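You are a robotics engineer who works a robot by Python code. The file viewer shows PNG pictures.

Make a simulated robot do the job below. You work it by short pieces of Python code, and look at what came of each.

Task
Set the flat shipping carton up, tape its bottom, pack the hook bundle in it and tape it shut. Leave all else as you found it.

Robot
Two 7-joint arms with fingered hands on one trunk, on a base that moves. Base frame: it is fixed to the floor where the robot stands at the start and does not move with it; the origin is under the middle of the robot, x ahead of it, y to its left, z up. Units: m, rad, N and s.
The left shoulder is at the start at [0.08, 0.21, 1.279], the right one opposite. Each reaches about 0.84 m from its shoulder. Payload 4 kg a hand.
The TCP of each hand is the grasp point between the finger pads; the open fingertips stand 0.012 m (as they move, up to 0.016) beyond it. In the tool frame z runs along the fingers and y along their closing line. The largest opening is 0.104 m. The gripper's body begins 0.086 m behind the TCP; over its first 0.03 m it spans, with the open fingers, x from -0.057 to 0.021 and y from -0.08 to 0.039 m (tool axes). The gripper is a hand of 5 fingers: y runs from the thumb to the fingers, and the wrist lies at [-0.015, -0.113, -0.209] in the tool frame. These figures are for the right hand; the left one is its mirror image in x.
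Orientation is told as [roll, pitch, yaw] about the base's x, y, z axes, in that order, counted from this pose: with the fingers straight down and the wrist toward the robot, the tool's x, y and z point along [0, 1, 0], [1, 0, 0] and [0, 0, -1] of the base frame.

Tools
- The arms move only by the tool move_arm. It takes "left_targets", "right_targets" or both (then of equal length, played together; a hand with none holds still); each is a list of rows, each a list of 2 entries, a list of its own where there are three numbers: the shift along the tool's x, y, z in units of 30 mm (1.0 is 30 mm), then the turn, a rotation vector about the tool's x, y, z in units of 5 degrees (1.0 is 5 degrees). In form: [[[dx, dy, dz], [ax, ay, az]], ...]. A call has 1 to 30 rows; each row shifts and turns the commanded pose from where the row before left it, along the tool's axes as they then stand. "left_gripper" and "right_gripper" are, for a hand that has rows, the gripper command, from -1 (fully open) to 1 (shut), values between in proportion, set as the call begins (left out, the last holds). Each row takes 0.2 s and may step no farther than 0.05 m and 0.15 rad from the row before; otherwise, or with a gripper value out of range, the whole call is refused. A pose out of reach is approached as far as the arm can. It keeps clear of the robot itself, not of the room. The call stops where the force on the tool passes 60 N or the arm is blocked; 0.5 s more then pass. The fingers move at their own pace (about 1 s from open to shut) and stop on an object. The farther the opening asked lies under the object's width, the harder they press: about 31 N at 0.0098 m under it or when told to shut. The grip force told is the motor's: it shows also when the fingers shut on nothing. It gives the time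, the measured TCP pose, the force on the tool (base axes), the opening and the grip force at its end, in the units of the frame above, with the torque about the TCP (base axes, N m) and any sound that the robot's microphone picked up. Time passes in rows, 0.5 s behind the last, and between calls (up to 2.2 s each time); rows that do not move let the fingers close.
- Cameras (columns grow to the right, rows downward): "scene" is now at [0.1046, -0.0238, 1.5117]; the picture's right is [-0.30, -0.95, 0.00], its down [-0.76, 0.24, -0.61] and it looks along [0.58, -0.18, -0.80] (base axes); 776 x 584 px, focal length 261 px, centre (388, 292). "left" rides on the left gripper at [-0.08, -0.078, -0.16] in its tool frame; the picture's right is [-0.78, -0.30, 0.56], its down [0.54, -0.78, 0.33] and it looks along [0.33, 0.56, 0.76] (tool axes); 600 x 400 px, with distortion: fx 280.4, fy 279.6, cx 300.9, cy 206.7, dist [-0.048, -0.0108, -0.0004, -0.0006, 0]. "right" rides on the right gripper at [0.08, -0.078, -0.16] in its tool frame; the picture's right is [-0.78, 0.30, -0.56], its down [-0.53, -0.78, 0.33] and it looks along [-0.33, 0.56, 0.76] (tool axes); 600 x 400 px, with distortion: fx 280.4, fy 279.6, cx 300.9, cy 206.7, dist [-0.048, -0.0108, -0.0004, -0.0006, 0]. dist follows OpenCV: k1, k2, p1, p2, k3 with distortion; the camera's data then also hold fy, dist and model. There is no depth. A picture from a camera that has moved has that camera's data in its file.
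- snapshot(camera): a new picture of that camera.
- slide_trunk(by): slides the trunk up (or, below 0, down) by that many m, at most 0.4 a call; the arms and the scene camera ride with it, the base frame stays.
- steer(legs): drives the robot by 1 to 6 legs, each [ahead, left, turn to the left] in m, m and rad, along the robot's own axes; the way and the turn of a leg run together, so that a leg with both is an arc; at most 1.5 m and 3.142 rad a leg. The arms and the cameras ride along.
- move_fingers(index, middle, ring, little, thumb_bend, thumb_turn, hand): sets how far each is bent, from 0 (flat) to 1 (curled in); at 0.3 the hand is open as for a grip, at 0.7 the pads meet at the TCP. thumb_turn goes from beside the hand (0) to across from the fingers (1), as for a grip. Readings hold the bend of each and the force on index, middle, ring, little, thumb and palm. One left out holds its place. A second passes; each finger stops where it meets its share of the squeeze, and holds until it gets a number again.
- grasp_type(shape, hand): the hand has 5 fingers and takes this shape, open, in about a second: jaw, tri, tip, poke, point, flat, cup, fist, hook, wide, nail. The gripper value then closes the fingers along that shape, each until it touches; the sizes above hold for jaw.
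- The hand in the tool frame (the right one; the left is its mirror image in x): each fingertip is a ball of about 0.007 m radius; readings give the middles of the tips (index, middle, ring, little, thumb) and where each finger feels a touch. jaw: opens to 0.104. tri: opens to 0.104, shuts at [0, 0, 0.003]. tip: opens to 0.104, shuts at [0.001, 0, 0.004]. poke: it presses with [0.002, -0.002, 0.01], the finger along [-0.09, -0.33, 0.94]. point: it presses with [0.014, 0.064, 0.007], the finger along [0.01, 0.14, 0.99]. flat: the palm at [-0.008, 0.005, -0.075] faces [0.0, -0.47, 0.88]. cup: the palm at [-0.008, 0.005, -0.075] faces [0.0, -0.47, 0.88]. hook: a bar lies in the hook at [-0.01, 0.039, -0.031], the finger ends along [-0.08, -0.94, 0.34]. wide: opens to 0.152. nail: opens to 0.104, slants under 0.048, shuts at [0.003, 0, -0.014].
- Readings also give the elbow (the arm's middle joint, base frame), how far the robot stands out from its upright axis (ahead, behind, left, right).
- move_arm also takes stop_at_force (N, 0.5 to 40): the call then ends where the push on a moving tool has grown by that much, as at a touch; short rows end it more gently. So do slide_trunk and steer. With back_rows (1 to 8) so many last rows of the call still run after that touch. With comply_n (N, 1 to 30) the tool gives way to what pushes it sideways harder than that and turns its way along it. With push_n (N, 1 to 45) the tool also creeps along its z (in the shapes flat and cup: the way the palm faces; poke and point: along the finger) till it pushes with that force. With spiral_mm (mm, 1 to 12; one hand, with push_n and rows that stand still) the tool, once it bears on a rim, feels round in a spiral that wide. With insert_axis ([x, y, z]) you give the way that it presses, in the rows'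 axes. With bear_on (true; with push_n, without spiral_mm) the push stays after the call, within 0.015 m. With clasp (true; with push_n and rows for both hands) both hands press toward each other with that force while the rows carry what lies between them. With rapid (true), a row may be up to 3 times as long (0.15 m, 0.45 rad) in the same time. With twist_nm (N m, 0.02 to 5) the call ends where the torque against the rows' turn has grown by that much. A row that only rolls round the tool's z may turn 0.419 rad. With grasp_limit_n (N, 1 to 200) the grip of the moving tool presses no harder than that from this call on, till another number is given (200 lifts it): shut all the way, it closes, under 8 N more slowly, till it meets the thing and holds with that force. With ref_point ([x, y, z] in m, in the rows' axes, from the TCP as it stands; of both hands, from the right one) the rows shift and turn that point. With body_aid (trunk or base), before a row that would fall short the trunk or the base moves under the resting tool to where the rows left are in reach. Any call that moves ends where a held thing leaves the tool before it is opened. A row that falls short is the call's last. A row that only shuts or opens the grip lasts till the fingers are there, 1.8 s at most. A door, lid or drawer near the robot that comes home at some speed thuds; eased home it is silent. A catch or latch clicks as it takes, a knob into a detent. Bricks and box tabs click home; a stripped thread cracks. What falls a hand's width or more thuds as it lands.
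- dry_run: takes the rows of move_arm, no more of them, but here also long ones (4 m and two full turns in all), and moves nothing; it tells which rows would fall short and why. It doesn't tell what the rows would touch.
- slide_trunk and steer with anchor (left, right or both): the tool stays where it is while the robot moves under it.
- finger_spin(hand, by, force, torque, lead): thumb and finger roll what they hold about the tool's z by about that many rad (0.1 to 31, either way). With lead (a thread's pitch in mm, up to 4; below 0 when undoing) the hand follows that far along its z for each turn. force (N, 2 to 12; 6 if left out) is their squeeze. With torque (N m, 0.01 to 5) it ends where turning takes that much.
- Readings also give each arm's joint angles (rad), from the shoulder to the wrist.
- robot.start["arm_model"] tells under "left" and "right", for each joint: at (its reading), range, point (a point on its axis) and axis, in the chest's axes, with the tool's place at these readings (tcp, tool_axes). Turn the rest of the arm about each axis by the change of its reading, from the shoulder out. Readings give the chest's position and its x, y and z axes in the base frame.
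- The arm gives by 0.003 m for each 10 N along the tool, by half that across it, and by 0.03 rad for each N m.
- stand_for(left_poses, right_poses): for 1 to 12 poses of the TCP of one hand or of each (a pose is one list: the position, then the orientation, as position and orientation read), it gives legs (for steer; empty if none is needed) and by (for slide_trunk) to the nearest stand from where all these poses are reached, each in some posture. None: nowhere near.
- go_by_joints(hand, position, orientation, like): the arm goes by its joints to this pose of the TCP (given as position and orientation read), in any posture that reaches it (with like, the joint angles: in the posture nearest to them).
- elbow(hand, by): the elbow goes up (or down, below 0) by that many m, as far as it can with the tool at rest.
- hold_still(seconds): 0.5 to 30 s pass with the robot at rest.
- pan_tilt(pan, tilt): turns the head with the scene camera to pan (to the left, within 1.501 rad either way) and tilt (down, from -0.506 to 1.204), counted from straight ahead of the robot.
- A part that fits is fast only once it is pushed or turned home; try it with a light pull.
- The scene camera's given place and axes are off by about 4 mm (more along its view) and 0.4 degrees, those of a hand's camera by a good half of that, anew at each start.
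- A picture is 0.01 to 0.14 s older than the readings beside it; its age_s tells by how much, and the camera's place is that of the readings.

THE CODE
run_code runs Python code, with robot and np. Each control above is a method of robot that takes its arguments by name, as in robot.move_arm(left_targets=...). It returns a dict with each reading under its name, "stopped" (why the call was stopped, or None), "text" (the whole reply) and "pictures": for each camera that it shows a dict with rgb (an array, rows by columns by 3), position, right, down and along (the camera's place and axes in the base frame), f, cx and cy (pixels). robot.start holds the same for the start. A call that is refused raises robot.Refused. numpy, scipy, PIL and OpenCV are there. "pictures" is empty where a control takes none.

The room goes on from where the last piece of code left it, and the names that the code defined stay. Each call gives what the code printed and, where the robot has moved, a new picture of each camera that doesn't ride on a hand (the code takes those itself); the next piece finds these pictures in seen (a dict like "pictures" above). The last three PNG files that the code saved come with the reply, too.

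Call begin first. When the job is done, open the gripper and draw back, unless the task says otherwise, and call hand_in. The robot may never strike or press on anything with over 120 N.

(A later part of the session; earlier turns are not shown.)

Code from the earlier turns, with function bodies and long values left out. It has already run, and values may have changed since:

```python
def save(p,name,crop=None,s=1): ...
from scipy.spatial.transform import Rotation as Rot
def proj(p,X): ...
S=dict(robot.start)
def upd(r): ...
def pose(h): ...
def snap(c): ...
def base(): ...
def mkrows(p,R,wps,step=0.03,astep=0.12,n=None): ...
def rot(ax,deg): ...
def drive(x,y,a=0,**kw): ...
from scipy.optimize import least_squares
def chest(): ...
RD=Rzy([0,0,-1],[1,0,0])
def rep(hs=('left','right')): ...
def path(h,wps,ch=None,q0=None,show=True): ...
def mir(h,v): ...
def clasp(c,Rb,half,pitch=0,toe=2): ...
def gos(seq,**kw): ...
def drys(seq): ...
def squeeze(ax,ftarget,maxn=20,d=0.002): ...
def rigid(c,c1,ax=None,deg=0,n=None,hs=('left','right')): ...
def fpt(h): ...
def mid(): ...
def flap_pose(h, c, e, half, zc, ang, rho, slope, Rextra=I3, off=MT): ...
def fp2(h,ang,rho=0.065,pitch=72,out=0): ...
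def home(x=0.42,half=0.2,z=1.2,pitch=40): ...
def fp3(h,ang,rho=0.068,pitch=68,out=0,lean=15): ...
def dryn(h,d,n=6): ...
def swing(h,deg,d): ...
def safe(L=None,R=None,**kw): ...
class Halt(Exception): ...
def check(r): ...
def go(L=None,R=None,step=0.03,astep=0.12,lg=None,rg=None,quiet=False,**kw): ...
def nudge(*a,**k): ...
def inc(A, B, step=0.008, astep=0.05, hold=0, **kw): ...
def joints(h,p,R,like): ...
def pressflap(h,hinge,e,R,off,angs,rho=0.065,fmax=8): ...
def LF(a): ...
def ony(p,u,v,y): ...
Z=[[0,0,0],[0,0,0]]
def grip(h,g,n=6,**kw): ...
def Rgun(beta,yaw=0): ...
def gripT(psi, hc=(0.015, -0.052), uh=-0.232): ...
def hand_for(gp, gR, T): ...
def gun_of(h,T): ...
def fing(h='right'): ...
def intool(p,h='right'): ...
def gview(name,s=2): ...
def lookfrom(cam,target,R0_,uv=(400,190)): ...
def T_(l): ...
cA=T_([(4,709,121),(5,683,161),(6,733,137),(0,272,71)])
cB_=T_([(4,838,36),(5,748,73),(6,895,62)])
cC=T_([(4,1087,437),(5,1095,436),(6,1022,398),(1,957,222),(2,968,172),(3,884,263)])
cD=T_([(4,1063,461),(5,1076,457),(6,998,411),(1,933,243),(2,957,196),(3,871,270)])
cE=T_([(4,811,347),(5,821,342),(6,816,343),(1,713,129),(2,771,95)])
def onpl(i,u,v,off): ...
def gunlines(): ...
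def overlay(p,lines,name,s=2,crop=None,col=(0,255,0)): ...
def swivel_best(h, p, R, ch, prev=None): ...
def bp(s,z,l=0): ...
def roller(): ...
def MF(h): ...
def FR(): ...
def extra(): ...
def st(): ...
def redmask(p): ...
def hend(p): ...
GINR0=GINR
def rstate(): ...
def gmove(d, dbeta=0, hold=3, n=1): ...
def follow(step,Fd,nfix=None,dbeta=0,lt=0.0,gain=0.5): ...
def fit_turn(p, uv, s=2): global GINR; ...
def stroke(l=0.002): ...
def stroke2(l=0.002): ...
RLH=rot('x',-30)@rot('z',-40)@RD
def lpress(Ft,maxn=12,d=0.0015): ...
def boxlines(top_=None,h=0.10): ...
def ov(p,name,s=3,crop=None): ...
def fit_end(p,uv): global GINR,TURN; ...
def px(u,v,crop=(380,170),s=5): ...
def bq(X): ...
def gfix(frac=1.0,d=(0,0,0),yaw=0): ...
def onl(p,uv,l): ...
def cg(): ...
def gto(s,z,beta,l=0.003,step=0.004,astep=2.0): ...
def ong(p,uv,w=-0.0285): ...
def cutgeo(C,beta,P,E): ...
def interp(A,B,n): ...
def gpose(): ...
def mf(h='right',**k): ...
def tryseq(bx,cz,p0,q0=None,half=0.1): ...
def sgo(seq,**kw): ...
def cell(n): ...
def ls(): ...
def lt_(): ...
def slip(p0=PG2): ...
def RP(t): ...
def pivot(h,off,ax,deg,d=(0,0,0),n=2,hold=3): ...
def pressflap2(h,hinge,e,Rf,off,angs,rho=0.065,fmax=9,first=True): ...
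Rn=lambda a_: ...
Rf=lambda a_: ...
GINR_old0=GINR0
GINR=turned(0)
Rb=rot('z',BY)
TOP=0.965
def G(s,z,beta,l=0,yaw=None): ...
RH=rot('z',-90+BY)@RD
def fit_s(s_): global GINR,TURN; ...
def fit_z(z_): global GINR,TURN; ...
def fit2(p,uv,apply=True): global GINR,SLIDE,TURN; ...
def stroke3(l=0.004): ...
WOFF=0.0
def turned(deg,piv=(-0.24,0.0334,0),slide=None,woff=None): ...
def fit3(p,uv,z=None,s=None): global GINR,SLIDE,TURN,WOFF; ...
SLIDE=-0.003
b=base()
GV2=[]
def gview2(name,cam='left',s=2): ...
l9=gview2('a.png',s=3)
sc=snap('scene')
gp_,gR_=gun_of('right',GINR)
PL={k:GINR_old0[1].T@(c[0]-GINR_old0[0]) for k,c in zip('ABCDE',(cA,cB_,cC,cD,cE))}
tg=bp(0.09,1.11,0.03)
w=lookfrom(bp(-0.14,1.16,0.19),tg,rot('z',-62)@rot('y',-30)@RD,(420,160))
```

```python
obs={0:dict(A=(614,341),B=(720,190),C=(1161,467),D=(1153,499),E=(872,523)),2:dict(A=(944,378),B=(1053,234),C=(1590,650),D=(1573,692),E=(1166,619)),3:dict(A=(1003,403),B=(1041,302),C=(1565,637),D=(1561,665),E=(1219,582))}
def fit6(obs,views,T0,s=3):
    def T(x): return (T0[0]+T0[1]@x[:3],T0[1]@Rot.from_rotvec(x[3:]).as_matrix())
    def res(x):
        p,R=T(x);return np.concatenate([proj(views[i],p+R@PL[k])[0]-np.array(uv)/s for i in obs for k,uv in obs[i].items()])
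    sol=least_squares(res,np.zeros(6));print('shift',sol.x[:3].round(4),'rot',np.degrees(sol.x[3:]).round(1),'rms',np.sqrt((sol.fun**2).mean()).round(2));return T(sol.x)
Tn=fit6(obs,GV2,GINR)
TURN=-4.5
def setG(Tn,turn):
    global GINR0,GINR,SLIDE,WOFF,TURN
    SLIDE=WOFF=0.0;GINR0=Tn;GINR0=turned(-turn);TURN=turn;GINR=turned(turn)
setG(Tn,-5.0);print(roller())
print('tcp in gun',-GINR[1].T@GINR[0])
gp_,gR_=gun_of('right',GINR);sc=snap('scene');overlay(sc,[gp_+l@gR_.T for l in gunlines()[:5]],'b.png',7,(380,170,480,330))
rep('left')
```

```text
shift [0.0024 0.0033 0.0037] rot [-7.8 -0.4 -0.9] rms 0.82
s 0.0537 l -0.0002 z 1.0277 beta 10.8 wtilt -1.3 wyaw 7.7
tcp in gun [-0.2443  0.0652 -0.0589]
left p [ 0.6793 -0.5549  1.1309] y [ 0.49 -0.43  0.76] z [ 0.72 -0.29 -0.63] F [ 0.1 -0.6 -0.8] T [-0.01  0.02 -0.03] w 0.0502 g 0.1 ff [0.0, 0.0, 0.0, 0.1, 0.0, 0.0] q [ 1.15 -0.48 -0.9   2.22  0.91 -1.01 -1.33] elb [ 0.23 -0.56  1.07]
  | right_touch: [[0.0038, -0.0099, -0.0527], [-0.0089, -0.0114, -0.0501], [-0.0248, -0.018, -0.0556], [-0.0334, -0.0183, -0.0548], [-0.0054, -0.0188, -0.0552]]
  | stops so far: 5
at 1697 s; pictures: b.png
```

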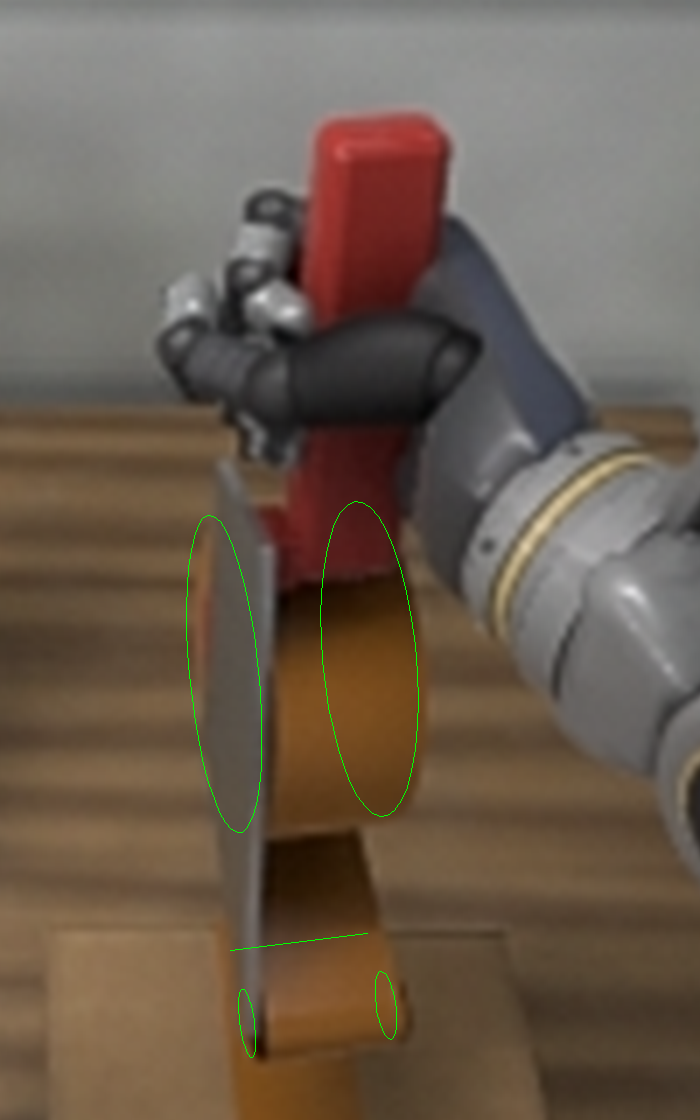

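```python
safe(L=(bp(-0.02,1.10,0.22),rot('x',-10)@rot('z',-85)@RD),step=0.02)
if S['left_joint angles'][1]<0.4: upd(robot.elbow(hand='left',by=0.08));rep('left')
ok=safe(R=[G(0.18,1.05,26,0.004,-0.3)['right'],G(0.175,0.922,27,0.004,-0.3)['right']],step=0.015);print(roller())
if ok:
    safe(L=[(bp(-0.02,1.07,0.1),RH),(bp(-0.02,1.0,0.004),RH)],step=0.02)
    r=go(L=[(bp(-0.02,0.97,0.004),RH)],step=0.004,stop_at_force=5,quiet=True)
    lpress(17)
l9=snap('left');ov(l9,'l.png',s=2)
```

```text
left p [ 0.6078 -0.5071  1.0997] y [ 0.09 -0.98  0.18] z [-0.   -0.18 -0.98] F [-0.2 -0.3  0.5] T [ 0.01 -0.02 -0.01] w 0.0502 g 0.1 ff [0.1, 0.0, 0.1, 0.1, 0.0, 0.0] q [ 0.97  0.74 -0.99  1.89  1.49 -1.71 -0.8 ] elb [ 0.4  -0.26  1.1 ]
  | right_touch: [[0.0047, -0.0098, -0.0532], [-0.0085, -0.0114, -0.0498], [-0.0254, -0.0179, -0.0548], [-0.0333, -0.0177, -0.0547], [-0.0063, -0.0185, -0.0548]]
  | stops so far: 5
right p [ 0.9789 -0.6604  1.1088] y [ 0.85 -0.47 -0.24] z [ 0.44  0.88 -0.17] F [ 0.9  0.9 -3. ] T [ 0.21 -0.25 -0.04] w 0.0273 g 71.8 ff [11.0, 38.7, 12.5, 16.9, 4.8, 60.2] q [ 0.32  0.91 -0.98  0.98  0.75 -0.3   1.63] elb [ 0.52 -0.93  1.14]
  | right_touch: [[0.0042, -0.0104, -0.0537], [-0.0097, -0.0107, -0.0497], [-0.0249, -0.0184, -0.0553], [-0.0329, -0.0177, -0.0549], [-0.006, -0.019, -0.055]]
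  | stops so far: 5
s 0.1760 l 0.0021 z 0.9209 beta 27.0 wtilt 0.2 wyaw -2.0
left p [ 0.6147 -0.7265  1.002 ] y [ 0.03 -1.   -0.  ] z [-0.  0. -1.] F [0. 0. 0.] T [0.02 0.01 0.01] w 0.0502 g 0.0 ff [0.0, 0.0, 0.0, 0.0, 0.0, 0.1] q [ 0.25  0.79 -1.2   1.61  1.04 -1.28 -0.46] elb [ 0.5  -0.36  1.11]
  | right_touch: [[0.004, -0.0106, -0.0532], [-0.0089, -0.0111, -0.0504], [-0.0253, -0.0182, -0.0554], [-0.0325, -0.0193, -0.0547], [-0.0064, -0.0195, -0.0549]]
  | stops so far: 5
left p [ 0.6134 -0.7239  0.9768] y [ 0.03 -1.    0.01] z [-0.   -0.01 -1.  ] F [-0.8 -0.   0.7] T [-0.04  0.01  0.01] w 0.0518 g 0.0 ff [1.1, 0.1, 0.0, 0.0, 0.1, 0.1] q [ 0.28  0.73 -1.23  1.59  1.01 -1.24 -0.52] elb [ 0.49 -0.36  1.1 ]
STOPPED stopped in row 9 (left hand): the force on the tool changed by as much as was asked; the commanded pose now lies on the row's line, as far along as the tool got
  | left_touch: [[-0.0101, 0.0349, 0.012], -, -, -, -]
  | right_touch: [[0.0043, -0.0099, -0.0531], [-0.01, -0.0111, -0.0498], [-0.0251, -0.0181, -0.0543], [-0.0326, -0.0183, -0.0545], [-0.006, -0.0174, -0.0547]]
  | stops so far: 5
  | stopped in row 9 (left hand): the force on the tool changed by as much as was asked; the commanded pose now lies on the row's line, as far along as the tool got
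left [ 0.6124 -0.7251  0.9754] [ 0.9 -0.2 17.9] [1.5, 6.3, 0.1, 0.0, 8.9, 0.0]
at 1717 s; pictures: scene, l.png
```

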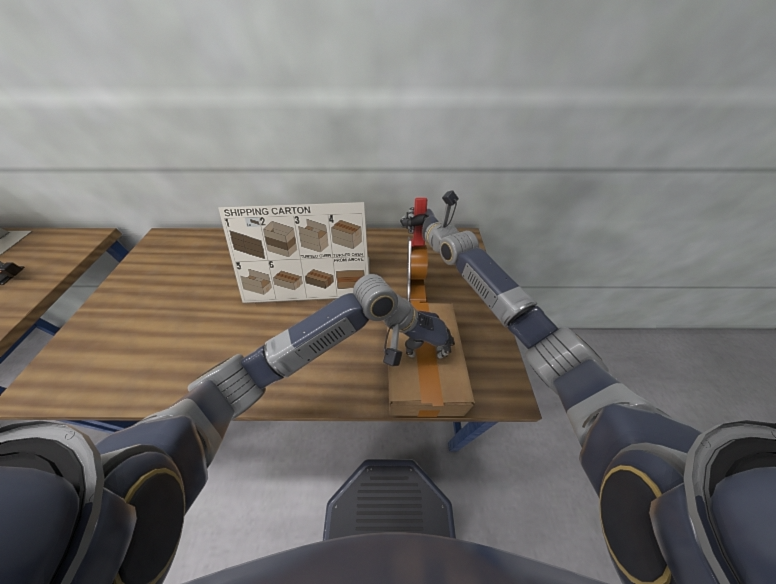

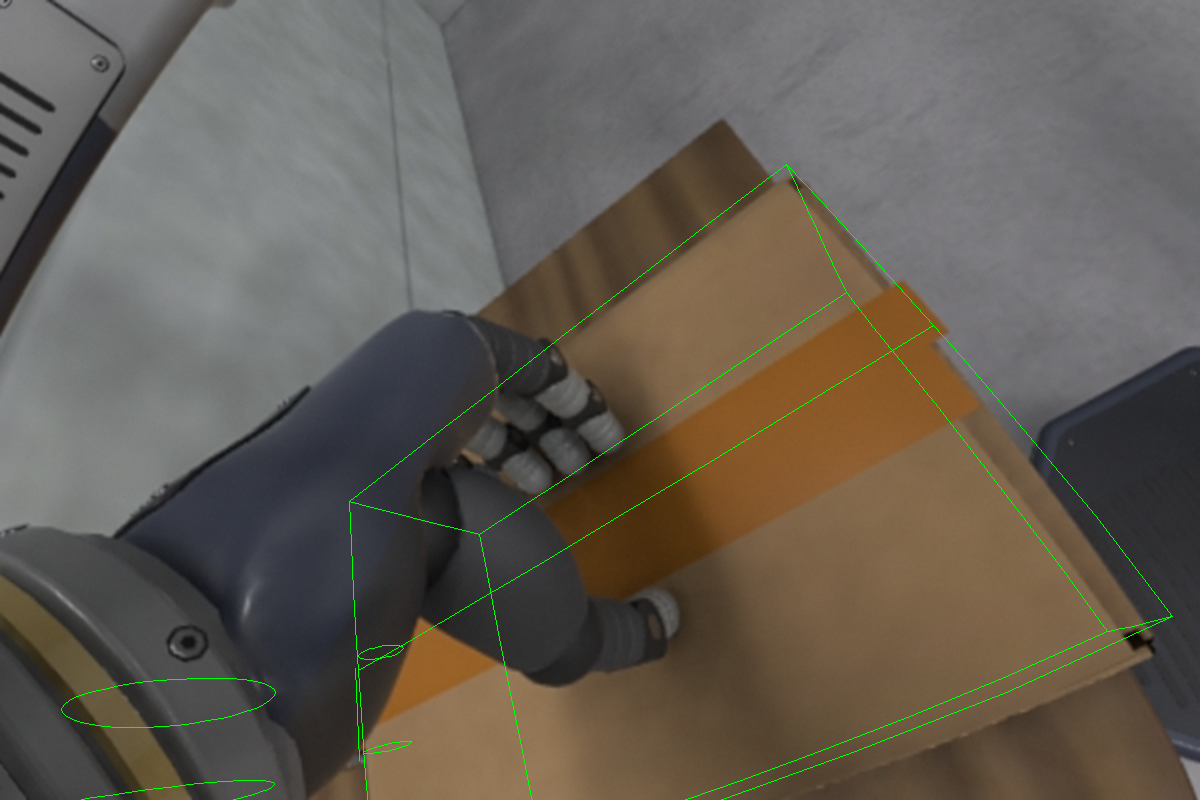

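```python
def twist(d,dd=(0,0,0),hold=3):
    p,R=pose('right');gp,gR=gun_of('right',GINR);c=gp+gR@[-0.24,0.0334,0];Gm=rot(-gR[:,2],d)
    r=upd(robot.move_arm(right_targets=mkrows(p,R,[(c+Rb@np.array(dd,float)+Gm@(p-c),Gm@R)],n=[1])+[Z]*hold));check(r)
    if r['stopped']: rep();raise Halt('stopped')
upd(robot.hold_still(seconds=1.0));W0=MF('right').copy();print(W0)
q,b,R=rstate();gmove([-0.018,0.005-q[1],0.921-q[2]],n=4);st()
for i in range(12):
    gmove([-0.0015,0,0]);st()
    if FR()[0]>1.5:break
SW=rstate()[0][0]
for i in range(22):
    twist(0.7);st()
    if FR()[0]>7.0:break
fit_s(SW)
print(S['right_finger forces'],hend(snap('right')))
```

```text
[-0.0808 -0.1248 -4.2   ]
s 0.1586 l 0.0045 z 0.9187 beta 27.0 wtilt 0.2 wyaw -2.0 FR [0.1 0.2 0. ] FL [ 0.3 -1.1 17.8] ['stops so far: 5']
s 0.1568 l 0.0040 z 0.9202 beta 26.9 wtilt 0.2 wyaw -2.0 FR [0.1 0.1 0.2] FL [ 0.9 -0.8 17.4] ['stops so far: 5']
s 0.1547 l 0.0059 z 0.9198 beta 26.9 wtilt 0.2 wyaw -2.0 FR [ 0.1 -0.1  0.2] FL [ 0.4 -0.8 18.1] ['stops so far: 5']
s 0.1542 l 0.0055 z 0.9188 beta 26.9 wtilt 0.2 wyaw -2.0 FR [-0.5  0.1  0.4] FL [ 0.7 -0.4 17.7] ['stops so far: 5']
s 0.1517 l 0.0054 z 0.9199 beta 26.9 wtilt 0.1 wyaw -1.9 FR [0.2 0.  0.4] FL [ 0.5 -0.7 17.6] ['stops so far: 5']
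s 0.1510 l 0.0056 z 0.9185 beta 26.8 wtilt 0.2 wyaw -1.9 FR [0.4 0.3 0.1] FL [ 0.3  0.2 17.5] ['stops so far: 5']
s 0.1501 l 0.0062 z 0.9178 beta 26.7 wtilt 0.1 wyaw -2.0 FR [ 1.2 -0.   0.2] FL [ 0.1 -0.4 17.4] ['stops so far: 5']
s 0.1498 l 0.0051 z 0.9194 beta 26.6 wtilt 0.2 wyaw -2.0 FR [2.  0.2 0.4] FL [ 0.3 -0.9 17.5] ['stops so far: 5']
s 0.1479 l 0.0047 z 0.9202 beta 27.1 wtilt 0.3 wyaw -2.1 FR [ 3.   0.  -0.2] FL [-0.  -0.5 17.8] ['stops so far: 5']
s 0.1472 l 0.0052 z 0.9213 beta 27.6 wtilt -0.0 wyaw -1.8 FR [ 3.4 -0.1 -0. ] FL [ 0.7 -0.3 17.4] ['stops so far: 5']
s 0.1457 l 0.0044 z 0.9222 beta 28.0 wtilt 0.1 wyaw -1.7 FR [3.6 0.1 0.6] FL [-0.2 -0.4 18.1] ['stops so far: 5']
s 0.1431 l 0.0046 z 0.9245 beta 28.7 wtilt 0.3 wyaw -2.0 FR [ 3.9  0.1 -0.4] FL [-0.2 -0.4 18. ] ['heard: rip', 'stops so far: 5']
s 0.1417 l 0.0037 z 0.9260 beta 29.2 wtilt 0.3 wyaw -1.7 FR [4.5 0.3 0.1] FL [-0.2 -0.5 17.2] ['stops so far: 5']
s 0.1401 l 0.0048 z 0.9263 beta 29.5 wtilt 0.5 wyaw -2.0 FR [ 4.7 -0.4 -0.4] FL [-0.6  0.5 17.6] ['stops so far: 5']
s 0.1379 l 0.0050 z 0.9281 beta 30.3 wtilt 0.2 wyaw -1.7 FR [ 5.3 -0.   0. ] FL [-0.3 -0.  17.8] ['stops so far: 5']
s 0.1369 l 0.0050 z 0.9289 beta 30.5 wtilt 0.2 wyaw -1.8 FR [ 5.7 -0.1  0.7] FL [-0.1 -0.  17.8] ['stops so far: 5']
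s 0.1341 l 0.0054 z 0.9318 beta 31.4 wtilt 0.5 wyaw -2.1 FR [6.3 0.  0.4] FL [ 0.1  0.1 17.9] ['stops so far: 5']
s 0.1330 l 0.0050 z 0.9325 beta 31.7 wtilt 0.3 wyaw -1.9 FR [7.4 0.2 0.7] FL [-0.7  0.5 18.3] ['stops so far: 5']
turn -5.3290705182007514e-14 s 0.1499 l 0.0044 z 0.9198 beta 26.7 wtilt 0.3 wyaw -1.9
[10.9, 44.0, 13.1, 30.3, 0.2, 67.6] [np.float64(-309.7), np.float64(-13.1), np.float64(100.2)]
at 1738 s; pictures: scene
```

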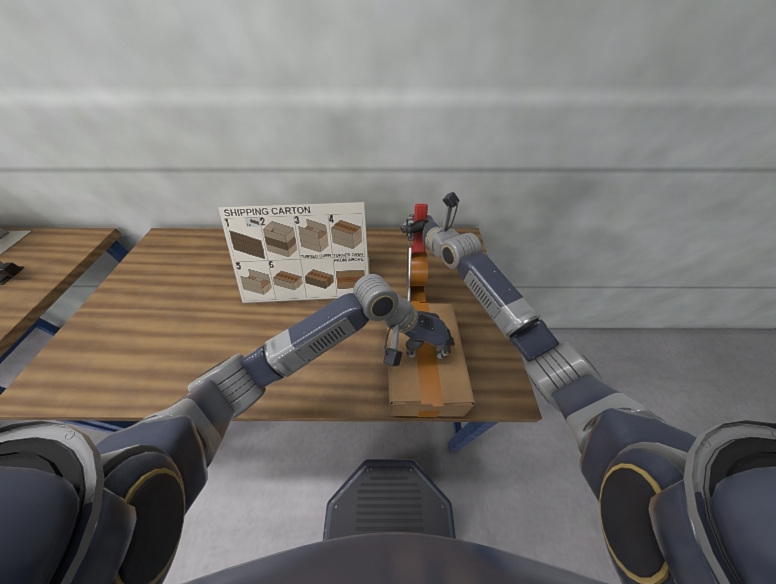

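```python
for i in range(14):
    if rstate()[0][2]>TOP-0.014: break
    follow(0.005,7,nfix=(1,0,0),lt=0.005,gain=0.5)
    if np.linalg.norm(FR())>16:break
fit_s(0.1492)
for i in range(24):
    f=FR()
    if np.hypot(f[0],f[2])<1.5: print('lost');break
    if f[2]>3 and abs(f[0])<0.25*f[2]: break
    follow(0.003,7,lt=0.005)
l9=snap('left');ov(l9,'l.png',s=5,crop=(130,290,280,400))
```

```text
s 0.1515 l 0.0041 z 0.9239 beta 26.5 wtilt 0.3 wyaw -1.9 FR [ 7.  -0.3 -0.5] FL [-0.5 -0.  17.9] ['stops so far: 5']
s 0.1506 l 0.0043 z 0.9288 beta 26.7 wtilt 0.3 wyaw -1.8 FR [ 6.  -0.2 -0.6] FL [-0.3 -0.5 17.7] ['heard: rip', 'stops so far: 5']
s 0.1511 l 0.0032 z 0.9342 beta 26.4 wtilt 0.4 wyaw -1.8 FR [ 6.8 -0.4 -0.3] FL [-0.3  0.3 18. ] ['stops so far: 5']
s 0.1510 l 0.0050 z 0.9400 beta 26.8 wtilt 0.3 wyaw -1.8 FR [ 6.  -0.4 -0.4] FL [-0.1  0.5 18.1] ['stops so far: 5']
s 0.1497 l 0.0036 z 0.9429 beta 26.5 wtilt 0.3 wyaw -1.9 FR [ 6.4 -0.  -0.4] FL [-0.5 -0.4 17.4] ['stops so far: 5']
s 0.1490 l 0.0056 z 0.9483 beta 26.4 wtilt 0.2 wyaw -1.9 FR [ 6.7 -0.3 -0.4] FL [-0.5 -0.7 18. ] ['heard: rip', 'stops so far: 5']
s 0.1504 l 0.0032 z 0.9523 beta 26.4 wtilt 0.5 wyaw -1.6 FR [ 6.8 -0.3 -0.7] FL [-1.4 -0.1 18. ] ['stops so far: 5']
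turn -0.40000000000005187 s 0.1490 l 0.0032 z 0.9533 beta 26.8 wtilt 0.5 wyaw -1.6
s 0.1492 l 0.0051 z 0.9579 beta 27.0 wtilt 0.5 wyaw -1.8 FR [ 6.7 -0.2 -0.3] FL [-0.2 -0.4 17.9] ['stops so far: 5']
s 0.1484 l 0.0054 z 0.9610 beta 26.9 wtilt 0.3 wyaw -1.9 FR [ 6.1 -0.1 -0.6] FL [-0.9 -0.6 17.6] ['stops so far: 5']
s 0.1474 l 0.0043 z 0.9657 beta 27.2 wtilt 0.5 wyaw -1.7 FR [ 7.5 -0.1  1.4] FL [-0.6 -0.7 17.5] ['stops so far: 5']
s 0.1456 l 0.0044 z 0.9702 beta 27.8 wtilt 0.4 wyaw -1.8 FR [ 5.9 -0.3  2.3] FL [-0.3 -0.6 18. ] ['heard: rip', 'stops so far: 5']
s 0.1371 l 0.0068 z 0.9760 beta 29.5 wtilt 0.3 wyaw -2.2 FR [0.7 0.  1. ] FL [-0.1  0.  16.8] ['stops so far: 5']
lost
at 1751 s; pictures: scene, l.png
```

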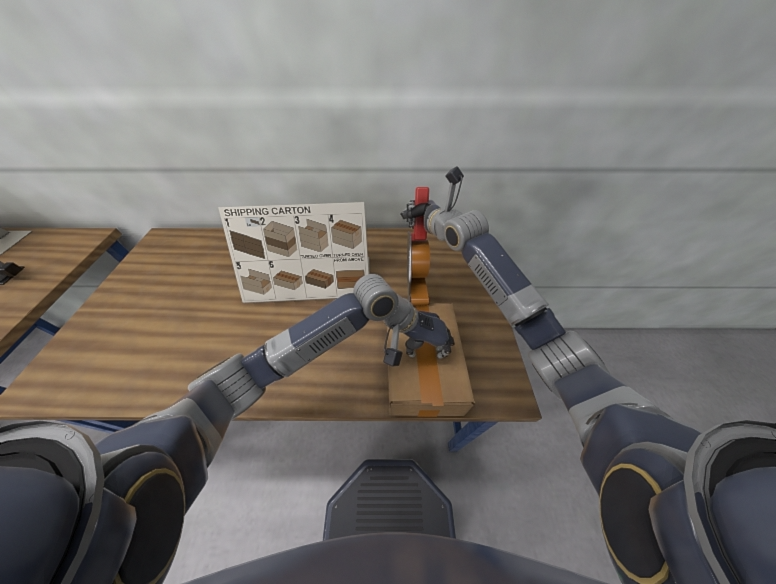

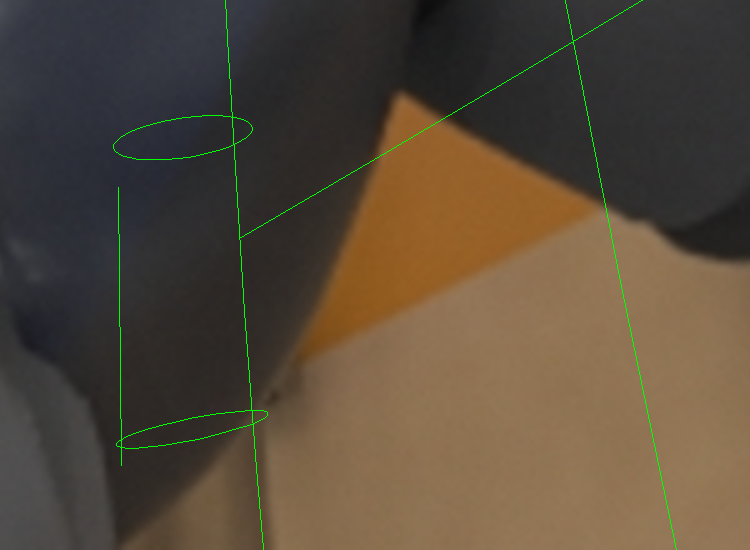

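```python
for i in range(7):
    gmove([-0.0005,0,-0.002]);st()
    if FR()[2]>6.5:break
gfix(0.7)
for i in range(4): follow(0.005,9.5,(0,0,1),dbeta=-2,lt=0.005)
nudge(dl=[-0.002,0,0.012],n=4,hold=1);nudge(dl=[-0.04,0,0.025],n=4,hold=1)
safe(L=[(bp(-0.03,1.02,0.17),rot('x',-20)@rot('z',-80)@RD),(bp(0.10,1.04,0.16),rot('x',-15)@rot('z',-85)@RD)],step=0.02,quiet=True)
upd(robot.hold_still(seconds=0.6));st()
for i in range(5): follow(0.006,9.5,(0,0,1),dbeta=-2,lt=0.005)
l9=snap('left');ov(l9,'a.png',s=6,crop=(280,80,460,260))
sc=snap('scene');save(sc,'b.png',(360,200,490,440),5)
```

```text
s 0.1367 l 0.0071 z 0.9739 beta 29.7 wtilt 0.4 wyaw -2.2 FR [ 0.2 -0.2  0.8] FL [-0.1 -0.4 16.9] ['stops so far: 5']
s 0.1343 l 0.0073 z 0.9727 beta 29.8 wtilt 0.4 wyaw -2.3 FR [0.4 0.  1.9] FL [ 0.4 -0.4 17.6] ['stops so far: 5']
s 0.1324 l 0.0072 z 0.9740 beta 30.3 wtilt 0.7 wyaw -2.2 FR [ 0.5 -0.1  3. ] FL [ 0.1 -0.6 16.9] ['stops so far: 5']
s 0.1313 l 0.0064 z 0.9734 beta 30.6 wtilt 0.8 wyaw -2.1 FR [0.4 0.4 4. ] FL [ 0.2 -0.7 16.7] ['stops so far: 5']
s 0.1293 l 0.0038 z 0.9723 beta 30.8 wtilt 1.1 wyaw -2.1 FR [0.4 0.2 5.3] FL [ 0.5 -0.4 17.6] ['stops so far: 5']
s 0.1288 l 0.0042 z 0.9712 beta 31.2 wtilt 0.9 wyaw -2.1 FR [0.6 0.4 7. ] FL [ 0.9 -0.3 16.6] ['stops so far: 5']
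s 0.1284 l 0.0048 z 0.9706 beta 31.3 wtilt 0.3 wyaw -0.8 FR [-0.4 -0.   6.2] FL [ 1.3 -0.7 17.4] ['stops so far: 5']
s 0.1238 l 0.0053 z 0.9707 beta 29.2 wtilt 0.2 wyaw -0.8 FR [1.2 0.3 7.8] FL [ 0.8 -0.6 16.6] ['heard: rip', 'stops so far: 5']
s 0.1182 l 0.0041 z 0.9700 beta 27.6 wtilt 0.3 wyaw -0.7 FR [0.4 0.2 8.4] FL [ 1.5 -0.6 16.6] ['stops so far: 5']
s 0.1122 l 0.0031 z 0.9694 beta 25.7 wtilt 0.5 wyaw -0.6 FR [0.6 0.4 8.1] FL [ 1.5 -1.3 16.8] ['stops so far: 5']
s 0.1046 l 0.0038 z 0.9706 beta 24.0 wtilt 0.5 wyaw -0.4 FR [ 1.1 -0.  10.3] FL [ 1.  -0.9 17. ] ['stops so far: 5']
s 0.1053 l 0.0037 z 0.9710 beta 23.8 wtilt 0.6 wyaw -0.4 FR [0.4 0.1 9.7] FL [0.1 0.1 0. ] ['stops so far: 5']
s 0.0993 l 0.0066 z 0.9693 beta 22.1 wtilt 0.4 wyaw -0.9 FR [ 0.7 -0.1 10.5] FL [ 0.2 -0.3  0.3] ['heard: rip', 'stops so far: 5']
s 0.0938 l 0.0041 z 0.9689 beta 19.8 wtilt 0.6 wyaw -0.8 FR [ 0.9  0.2 10.9] FL [-0.4 -0.2 -0. ] ['stops so far: 5']
s 0.0883 l 0.0037 z 0.9690 beta 17.9 wtilt 0.6 wyaw -0.8 FR [ 1.   0.1 12.2] FL [-0.2  0.2  0.3] ['stops so far: 5']
s 0.0812 l 0.0025 z 0.9694 beta 15.7 wtilt 0.8 wyaw -0.6 FR [ 1.   0.3 13.4] FL [-0.1 -0.   0.1] ['heard: rip', 'stops so far: 5']
s 0.0738 l 0.0023 z 0.9712 beta 13.8 wtilt 0.9 wyaw -0.5 FR [ 1.  -0.3 13.2] FL [-0.1  0.2  0. ] ['stops so far: 5']
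at 1776 s; pictures: scene, a.png, b.png
```

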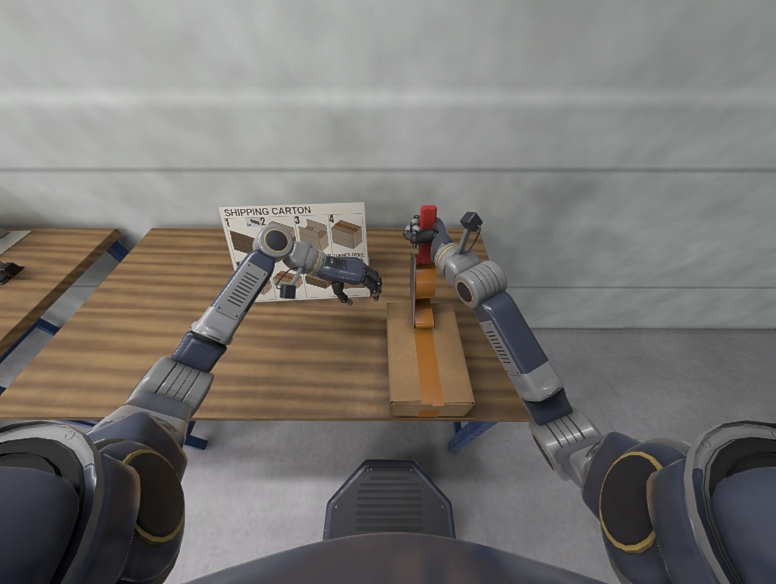

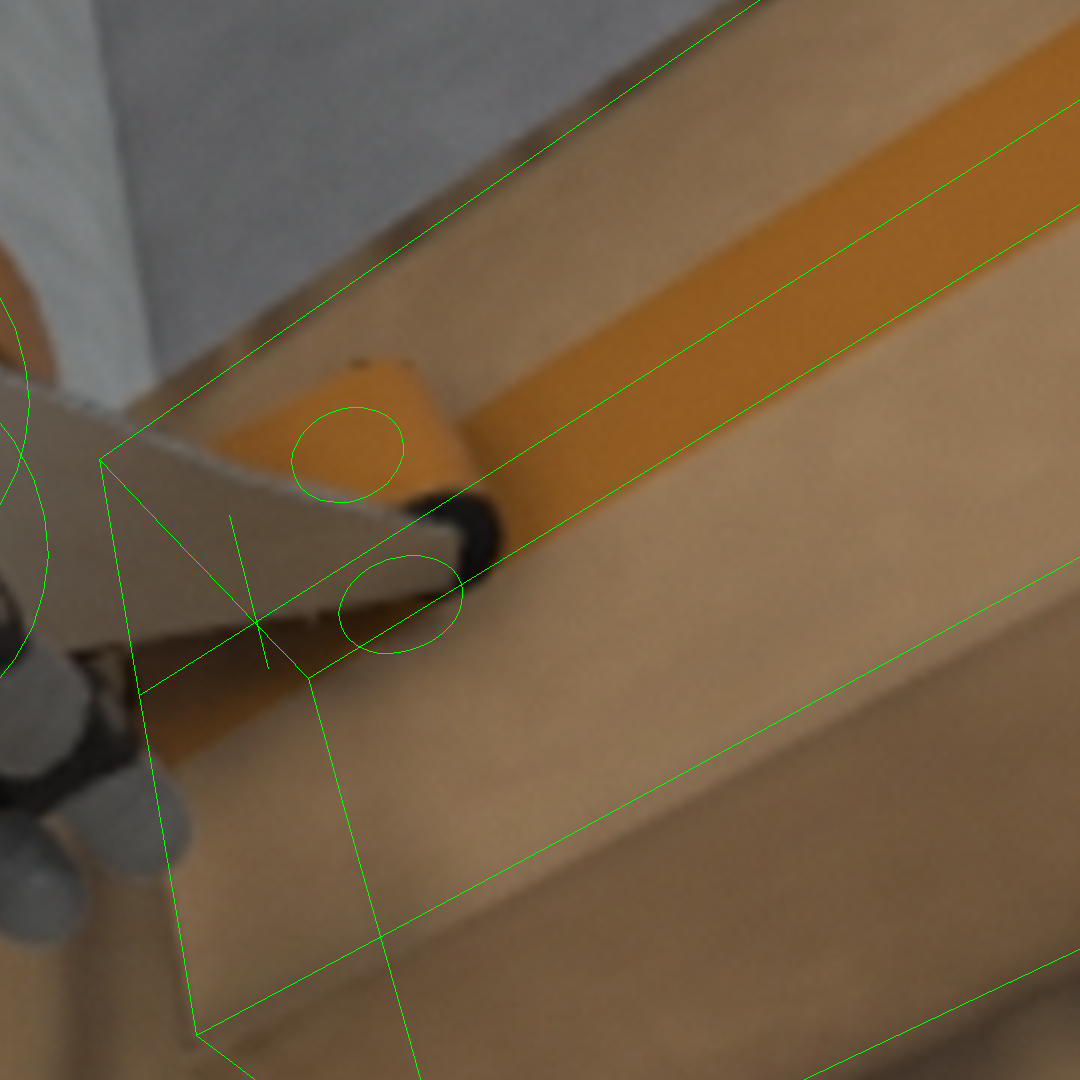

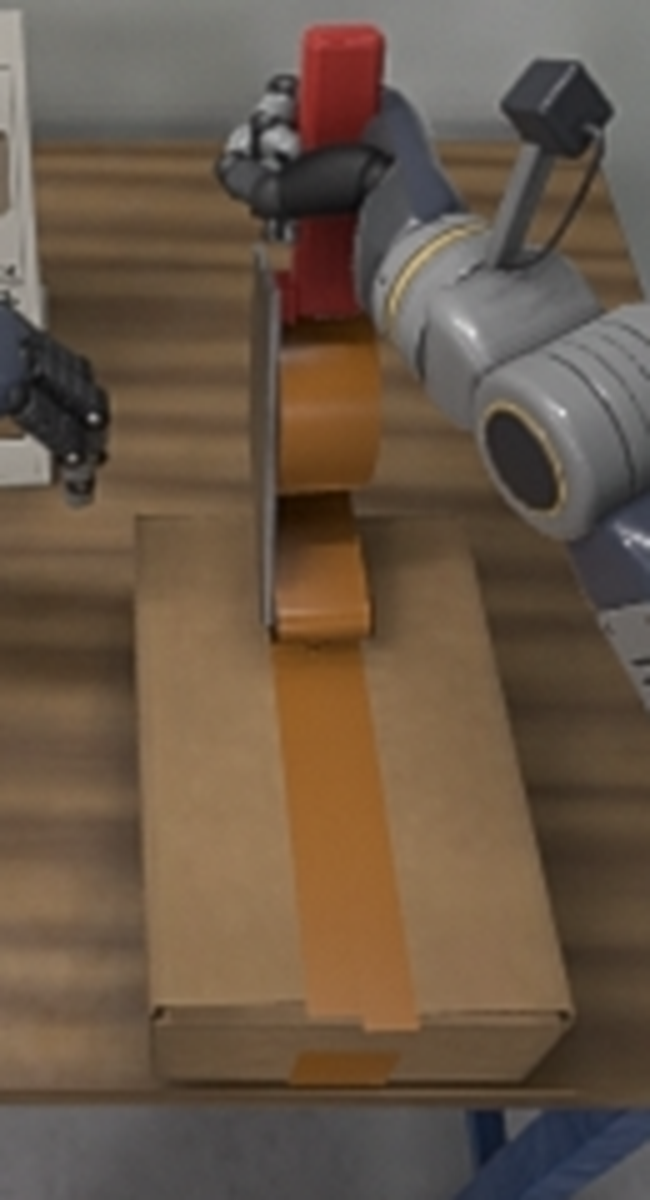

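```python
fit3(l9,(280+441/6-.5,80+543/6-.5),z=0.977)
gfix(0.8,d=(0,0.001,0))
for i in range(7): follow(0.007,10,(0,0,1),dbeta=-1.8,lt=0.005)
print(S['right_finger forces'])
mf(thumb_bend=0.6);mf(middle=0.93);mf(middle=1.0)
st();rep('right')
```

```text
turn,slide,woff(cm) [-3.7337 -0.0145  0.271 ] [ 0.   0.   0.  -0.   0.3] s 0.0608 l -0.0002 z 0.9770 beta 17.1 wtilt 0.9 wyaw -0.5
s 0.0630 l -0.0003 z 0.9753 beta 16.8 wtilt 0.3 wyaw -0.3 FR [ 1.  -0.4 12.9] FL [ 0.1 -0.1 -0.3] ['stops so far: 5']
s 0.0557 l 0.0015 z 0.9757 beta 15.2 wtilt 0.2 wyaw -0.5 FR [ 0.8 -0.6 13.5] FL [-0.4  0.1 -0.3] ['stops so far: 5']
s 0.0478 l 0.0005 z 0.9763 beta 13.2 wtilt 0.3 wyaw -0.3 FR [ 0.9  0.1 13. ] FL [-0.   0.2  0.1] ['heard: rip', 'stops so far: 5']
s 0.0427 l 0.0019 z 0.9770 beta 11.1 wtilt 0.3 wyaw -0.1 FR [ 0.7 -0.5 13.4] FL [0.2 0.2 0.2] ['stops so far: 5']
s 0.0355 l 0.0025 z 0.9751 beta 9.1 wtilt 0.1 wyaw -0.4 FR [ 1.2  0.  13.4] FL [-0.2 -0.3  0. ] ['stops so far: 5']
s 0.0267 l 0.0028 z 0.9752 beta 7.3 wtilt 0.1 wyaw -0.3 FR [ 0.7  0.3 13.9] FL [ 0.2 -0.5 -0.3] ['stops so far: 5']
s 0.0213 l 0.0033 z 0.9760 beta 5.5 wtilt 0.0 wyaw -0.3 FR [ 1.1 -0.6 12.6] FL [-0.3 -0.2 -0.2] ['heard: rip', 'stops so far: 5']
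s 0.0121 l 0.0019 z 0.9751 beta 3.9 wtilt 0.3 wyaw -0.5 FR [ 1.2  0.1 18.8] FL [-0.2  0.  -0.2] ['stops so far: 5']
[12.2, 44.9, 13.7, 21.7, 0.1, 76.3]
[0.95, 0.96, 0.94, 0.93, 0.43, 1.0] [13.9, 15.5, 12.2, 21.8, 0.0, 56.6] [ 1.  -0.9 13.2] None ['stops so far: 5']
[0.95, 0.93, 0.94, 0.92, 0.45, 1.0] [14.4, 0.0, 12.9, 22.5, 0.1, 43.0] [ 1.4 -0.5 12. ] None ['stops so far: 5']
[0.95, 0.96, 0.94, 0.92, 0.47, 1.0] [13.2, 11.5, 12.1, 21.4, 0.0, 50.1] [ 1.6 -0.3 11.5] None ['stops so far: 5']
s 0.0107 l 0.0026 z 0.9752 beta 3.7 wtilt 0.3 wyaw -0.5 FR [ 1.5 -0.7 16.1] FL [0.1 0.  0.1] ['stops so far: 5']
right p [ 0.7237 -0.66    1.2136] y [ 0.89 -0.44  0.1 ] z [0.44 0.9  0.01] F [ 1.6 -0.3 11.5] T [-0.88  0.93  0.11] w 0.0398 g 54.1 ff [13.2, 11.5, 12.1, 21.4, 0.0, 50.1] q [ 1.22 -0.1  -1.36  2.07  0.66 -0.54  0.83] elb [ 0.28 -0.82  1.03]
  | left_mean force: [0.1, 0.0, 0.12]
  | right_mean force: [1.22, -1.09, 11.93]
  | right_touch: [[0.0034, -0.0102, -0.0526], [-0.0101, -0.0107, -0.0545], [-0.0233, -0.0172, -0.055], [-0.0329, -0.0182, -0.0549], -]
  | stops so far: 5
at 1787 s; pictures: scene
```

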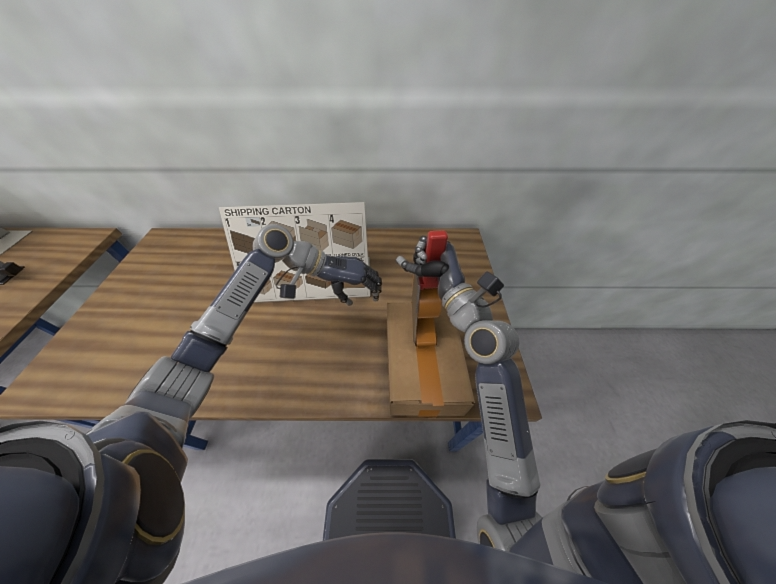

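```python
for i in range(5):
    if FR()[2]<8: break
    gmove([0,0,0.0015]);st()
p,R=pose('left');go(L=[(p+[0.0,0.05,0.06],R)],quiet=True)
mf(little=0.89)
for k in range(3):
    upd(robot.steer(legs=[[-0.07,-0.008,0]],anchor='right'));print(base(),S['stopped']);upd(robot.hold_still(seconds=0.6));st();print(S['right_joint angles'])
    if S['stopped']: break
    follow(0.0,7,(0,0,1),lt=0.005,gain=0.8)
    if abs(FR()[1])>4 or FR()[2]>22:break
rep('right')
def stroke4(l=0.005):
    W=[]
    for s,b in((0.0,3),(-0.04,-8),(-0.075,-20),(-0.11,-38),(-0.13,-48)): W.append(G(s,TOP+0.012,b,l)['right'])
    W.append(G(-0.149,TOP,-58,l)['right'])
    for z,b in((TOP-0.025,-62),(TOP-0.05,-62),(TOP-0.06,-42)): W.append(G(-0.149,z,b,l)['right'])
    return W
for ch in([-0.1,-0.70,1.265,0],[-0.1,-0.66,1.265,0],[-0.11,-0.68,1.24,0]):
    print('---',ch)
    o=path('right',stroke4(),ch=ch,show=False,q0=np.array([0.4,0.9,-1.0,1.36,0.6,0,1.5]))
    for i in(2,4,6,7,8): print(i,o[i][0].round(2),'%.3f %.2f'%o[i][1:])
```

```text
s 0.0137 l 0.0038 z 0.9755 beta 3.8 wtilt 0.1 wyaw -0.4 FR [-0.7 -0.7  9.7] FL [ 0.3 -0.2  0. ] ['stops so far: 5']
s 0.0161 l 0.0078 z 0.9749 beta 3.4 wtilt -0.4 wyaw -0.5 FR [-0.4 -0.4  6.7] FL [-0.3  0.2 -0.1] ['stops so far: 5']
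[0.95, 0.95, 0.94, 0.88, 0.47, 1.0] [14.4, 13.5, 11.8, 0.1, 0.0, 36.3] [-1.3  0.4  2.1] None ['stops so far: 5']
[ 0.1555 -0.644   0.011 ] None
s 0.0153 l 0.0059 z 0.9771 beta 3.9 wtilt -0.3 wyaw -0.4 FR [-0.1 -0.1  3.3] FL [-0.3 -0.3 -0.2] ['stops so far: 5']
[0.634, 0.363, -0.998, 1.826, 0.295, -0.365, 1.543]
s 0.0161 l 0.0066 z 0.9759 beta 3.5 wtilt -0.4 wyaw -0.3 FR [0.8 0.8 3.4] FL [-0.2  0.1  0.1] ['stops so far: 5']
[ 0.083  -0.6552  0.002 ] None
s 0.0152 l 0.0035 z 0.9772 beta 3.9 wtilt -0.2 wyaw -0.4 FR [-0.1 -0.2  2.5] FL [-0.3 -0.   0.2] ['stops so far: 5']
[0.426, 0.571, -0.853, 1.553, 0.307, -0.281, 1.635]
s 0.0148 l 0.0032 z 0.9773 beta 3.9 wtilt -0.3 wyaw -0.4 FR [-0.2  0.2  2.1] FL [ 0.5 -0.5  0.2] ['stops so far: 5']
[ 0.0139 -0.6586  0.002 ] None
s 0.0133 l 0.0017 z 0.9766 beta 4.2 wtilt 0.1 wyaw -0.5 FR [0.3 0.  2.5] FL [-0.3 -0.2  0. ] ['stops so far: 5']
[0.298, 0.782, -0.82, 1.239, 0.396, -0.164, 1.66]
s 0.0100 l 0.0017 z 0.9768 beta 4.4 wtilt 0.0 wyaw -0.5 FR [0.3 0.2 4.3] FL [-0.3 -0.2 -0.3] ['stops so far: 5']
right p [ 0.7262 -0.6619  1.2144] y [ 0.89 -0.44  0.08] z [0.44 0.9  0.01] F [-0.5 -0.4 -0.2] T [-0.09  0.15  0.04] w 0.0396 g 36.5 ff [13.4, 13.8, 12.3, 0.2, 0.1, 34.3] q [ 0.3   0.78 -0.82  1.24  0.4  -0.17  1.66] elb [ 0.28 -0.94  1.1 ]
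  | left_mean force: [-0.31, -0.12, -0.32]
  | right_mean force: [0.28, 0.05, 0.13]
  | right_touch: [[0.0038, -0.0107, -0.0532], [-0.0098, -0.0107, -0.0526], [-0.0239, -0.0161, -0.0541], -, -]
  | stops so far: 5
--- [-0.1, -0.7, 1.265, 0]
2 [ 0.22  0.64 -0.75  1.41  0.68  0.14  1.06] 0.000 1.16
4 [ 0.69  0.26 -1.24  1.57  0.09  0.78  1.22] 0.000 1.00
6 [ 0.66  0.08 -1.1   1.32 -0.22  1.31  1.23] 0.000 0.70
7 [ 0.58  0.1  -1.05  1.22 -0.18  1.39  1.19] 0.000 0.62
8 [ 0.57  0.09 -1.    1.46 -0.15  0.85  1.39] 0.000 1.10
--- [-0.1, -0.66, 1.265, 0]
2 [ 0.45  0.7  -0.97  1.44  0.78  0.18  1.1 ] 0.000 1.12
4 [ 0.98  0.3  -1.46  1.6   0.08  0.81  1.31] 0.000 0.89
6 [ 1.19  0.25 -1.73  1.36 -0.01  1.33  1.17] 0.000 0.68
7 [ 1.14  0.12 -1.53  1.26 -0.19  1.42  1.27] 0.000 0.59
8 [ 0.95  0.04 -1.21  1.5  -0.34  0.9   1.6 ] 0.000 0.92
--- [-0.11, -0.68, 1.24, 0]
2 [ 0.29  0.71 -0.78  1.42  0.76  0.09  1.06] 0.000 1.15
4 [ 0.77  0.36 -1.32  1.62  0.2   0.73  1.21] 0.000 0.95
6 [ 0.78  0.09 -1.16  1.4  -0.24  1.25  1.32] 0.000 0.76
7 [ 0.69  0.09 -1.08  1.31 -0.23  1.33  1.29] 0.000 0.68
8 [ 0.65  0.12 -1.03  1.53 -0.19  0.78  1.48] 0.000 1.03
at 1804 s; pictures: scene
```

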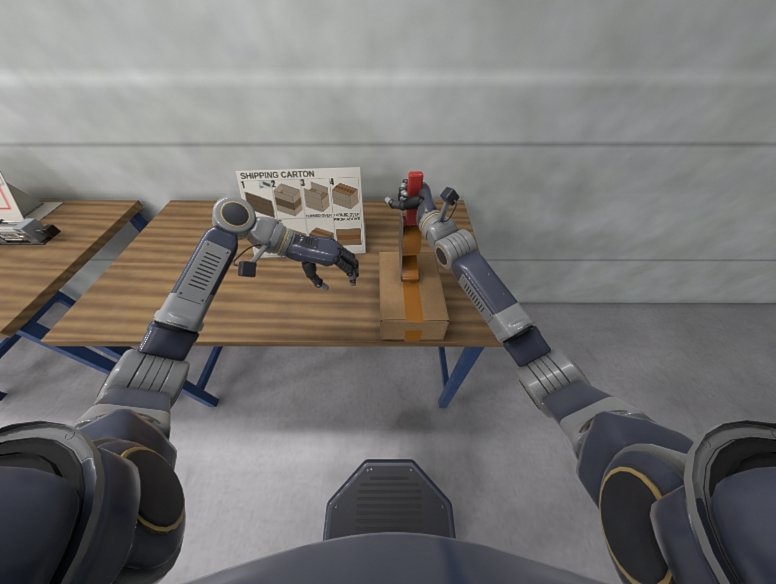

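```python
safe(L=[(bp(-0.02,1.13,0.21),RLH)],lg=0.88,quiet=True)
r=upd(robot.slide_trunk(by=1.265-chest()[0][2],anchor='right'));print(r['stopped']);st()
for k in range(2):
    upd(robot.steer(legs=[[-0.054,-0.018,0]],anchor='right'));print(base(),S['stopped']);upd(robot.hold_still(seconds=0.6));st()
    if S['stopped']: break
mf(little=1.0);mf(thumb_bend=1.0);upd(robot.hold_still(seconds=1.0));st()
q,b,R=rstate();gfix(1.0,d=(0,0.005-q[1],0))
for i in range(8):
    if FR()[2]>8.5: break
    gmove([0,0,-0.0012]);st()
for i in range(9): follow(0.007,9.5,nfix=(0,0,1),dbeta=-2.0,lt=0.005)
rep('right')
sc=snap('scene');save(sc,'b.png',(340,150,470,310),7)
```

```text
None
s 0.0103 l 0.0019 z 0.9768 beta 4.3 wtilt -0.1 wyaw -0.5 FR [0.2 0.4 2.8] FL [ 0.3 -0.3 -0.7] ['stops so far: 5']
[-0.0431 -0.6796  0.005 ] None
s 0.0093 l 0.0012 z 0.9766 beta 4.9 wtilt 0.6 wyaw -0.5 FR [-0.2  0.1  3.2] FL [-0.1  0.2  0.3] ['stops so far: 5']
[-0.0965 -0.6972  0.006 ] None
s 0.0098 l 0.0012 z 0.9776 beta 4.9 wtilt 0.5 wyaw -0.3 FR [ 0.2 -0.2  1.2] FL [ 0.4 -0.1  0.5] ['stops so far: 5']
[0.95, 0.96, 0.94, 0.92, 0.47, 1.0] [13.2, 13.5, 10.8, 17.0, 0.0, 45.5] [ 0.7 -0.5 -4.8] None ['stops so far: 5']
[0.95, 0.95, 0.94, 0.92, 0.78, 1.0] [14.6, 37.3, 10.4, 18.3, 0.1, 52.8] [ 0.  -0.4 -3.9] None ['stops so far: 5']
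s 0.0087 l 0.0015 z 0.9770 beta 4.8 wtilt 0.2 wyaw -0.4 FR [-0.2  0.3  0.4] FL [-0.1 -0.1  0. ] ['stops so far: 5']
s 0.0099 l 0.0048 z 0.9780 beta 4.7 wtilt -0.0 wyaw 0.2 FR [0.1 0.2 0. ] FL [ 0.3  0.3 -0.3] ['stops so far: 5']
s 0.0100 l 0.0054 z 0.9767 beta 4.7 wtilt 0.1 wyaw 0.1 FR [0.2 0.4 0.7] FL [ 0.5  0.3 -0.3] ['stops so far: 5']
s 0.0078 l 0.0036 z 0.9771 beta 4.8 wtilt 0.2 wyaw 0.1 FR [-0.5  0.1  1.4] FL [-0.4  0.3 -0.1] ['stops so far: 5']
s 0.0070 l 0.0052 z 0.9759 beta 5.0 wtilt 0.3 wyaw 0.2 FR [0.1 0.2 4.4] FL [-0.2  0.2 -0.3] ['heard: rip', 'stops so far: 5']
s 0.0063 l 0.0036 z 0.9772 beta 5.2 wtilt 0.6 wyaw 0.2 FR [0.3 0.1 6.6] FL [ 0.3  0.3 -0.2] ['stops so far: 5']
s 0.0060 l 0.0035 z 0.9771 beta 5.4 wtilt 0.6 wyaw 0.2 FR [0.9 0.2 7.9] FL [0.1 0.2 0. ] ['stops so far: 5']
s 0.0035 l 0.0036 z 0.9754 beta 5.7 wtilt 0.7 wyaw 0.2 FR [1.  0.5 9.7] FL [-0.2  0.   0.2] ['stops so far: 5']
s -0.0036 l 0.0037 z 0.9743 beta 3.6 wtilt 0.6 wyaw -0.0 FR [ 0.8 -0.3  9.9] FL [0.1 0.2 0.2] ['stops so far: 5']
s -0.0100 l 0.0032 z 0.9757 beta 1.6 wtilt 0.7 wyaw 0.2 FR [ 1.1  0.7 10.4] FL [-0.2  0.1  0. ] ['stops so far: 5']
s -0.0162 l 0.0025 z 0.9753 beta -0.8 wtilt 0.9 wyaw -0.2 FR [ 1.1  0.1 11.5] FL [0.2 0.2 0.1] ['heard: rip', 'stops so far: 5']
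s -0.0225 l 0.0016 z 0.9762 beta -2.9 wtilt 1.0 wyaw -0.1 FR [ 1.2  0.6 11.9] FL [-0.2 -0.3  0.2] ['stops so far: 5']
s -0.0308 l 0.0037 z 0.9768 beta -4.7 wtilt 1.0 wyaw 0.1 FR [ 0.3  0.2 10. ] FL [-0.   0.2 -0.2] ['stops so far: 5']
s -0.0345 l 0.0022 z 0.9758 beta -7.2 wtilt 0.9 wyaw -0.2 FR [ 0.8  0.  10.8] FL [ 0.1  0.  -0.4] ['stops so far: 5']
s -0.0416 l 0.0038 z 0.9771 beta -9.1 wtilt 1.0 wyaw -0.1 FR [0.8 0.3 9.2] FL [-0.2  0.2  0.2] ['heard: rip', 'stops so far: 5']
s -0.0507 l 0.0051 z 0.9754 beta -11.3 wtilt 0.9 wyaw -0.2 FR [ 1.1  0.  10.3] FL [0.2 0.3 0.4] ['stops so far: 5']
s -0.0550 l 0.0041 z 0.9765 beta -13.4 wtilt 0.9 wyaw -0.0 FR [ 0.6 -0.5 10.3] FL [ 0.4  0.2 -0.2] ['stops so far: 5']
right p [ 0.5836 -0.6601  1.2275] y [ 0.83 -0.43  0.36] z [0.41 0.9  0.14] F [0.1 0.1 6.7] T [-0.31  0.09  0.04] w 0.0274 g 65.5 ff [23.3, 26.0, 10.2, 18.9, 0.0, 52.6] q [ 0.12  0.72 -0.61  1.31  0.42  0.    1.35] elb [ 0.17 -0.94  1.03]
  | left_mean force: [0.4, 0.14, -0.21]
  | right_mean force: [0.37, -0.7, 6.07]
  | right_touch: [[0.003, -0.0114, -0.0512], [-0.0077, -0.0107, -0.0503], [-0.0242, -0.0176, -0.0547], [-0.0391, -0.0047, -0.0481], -]
  | stops so far: 5
at 1833 s; pictures: scene, b.png
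```

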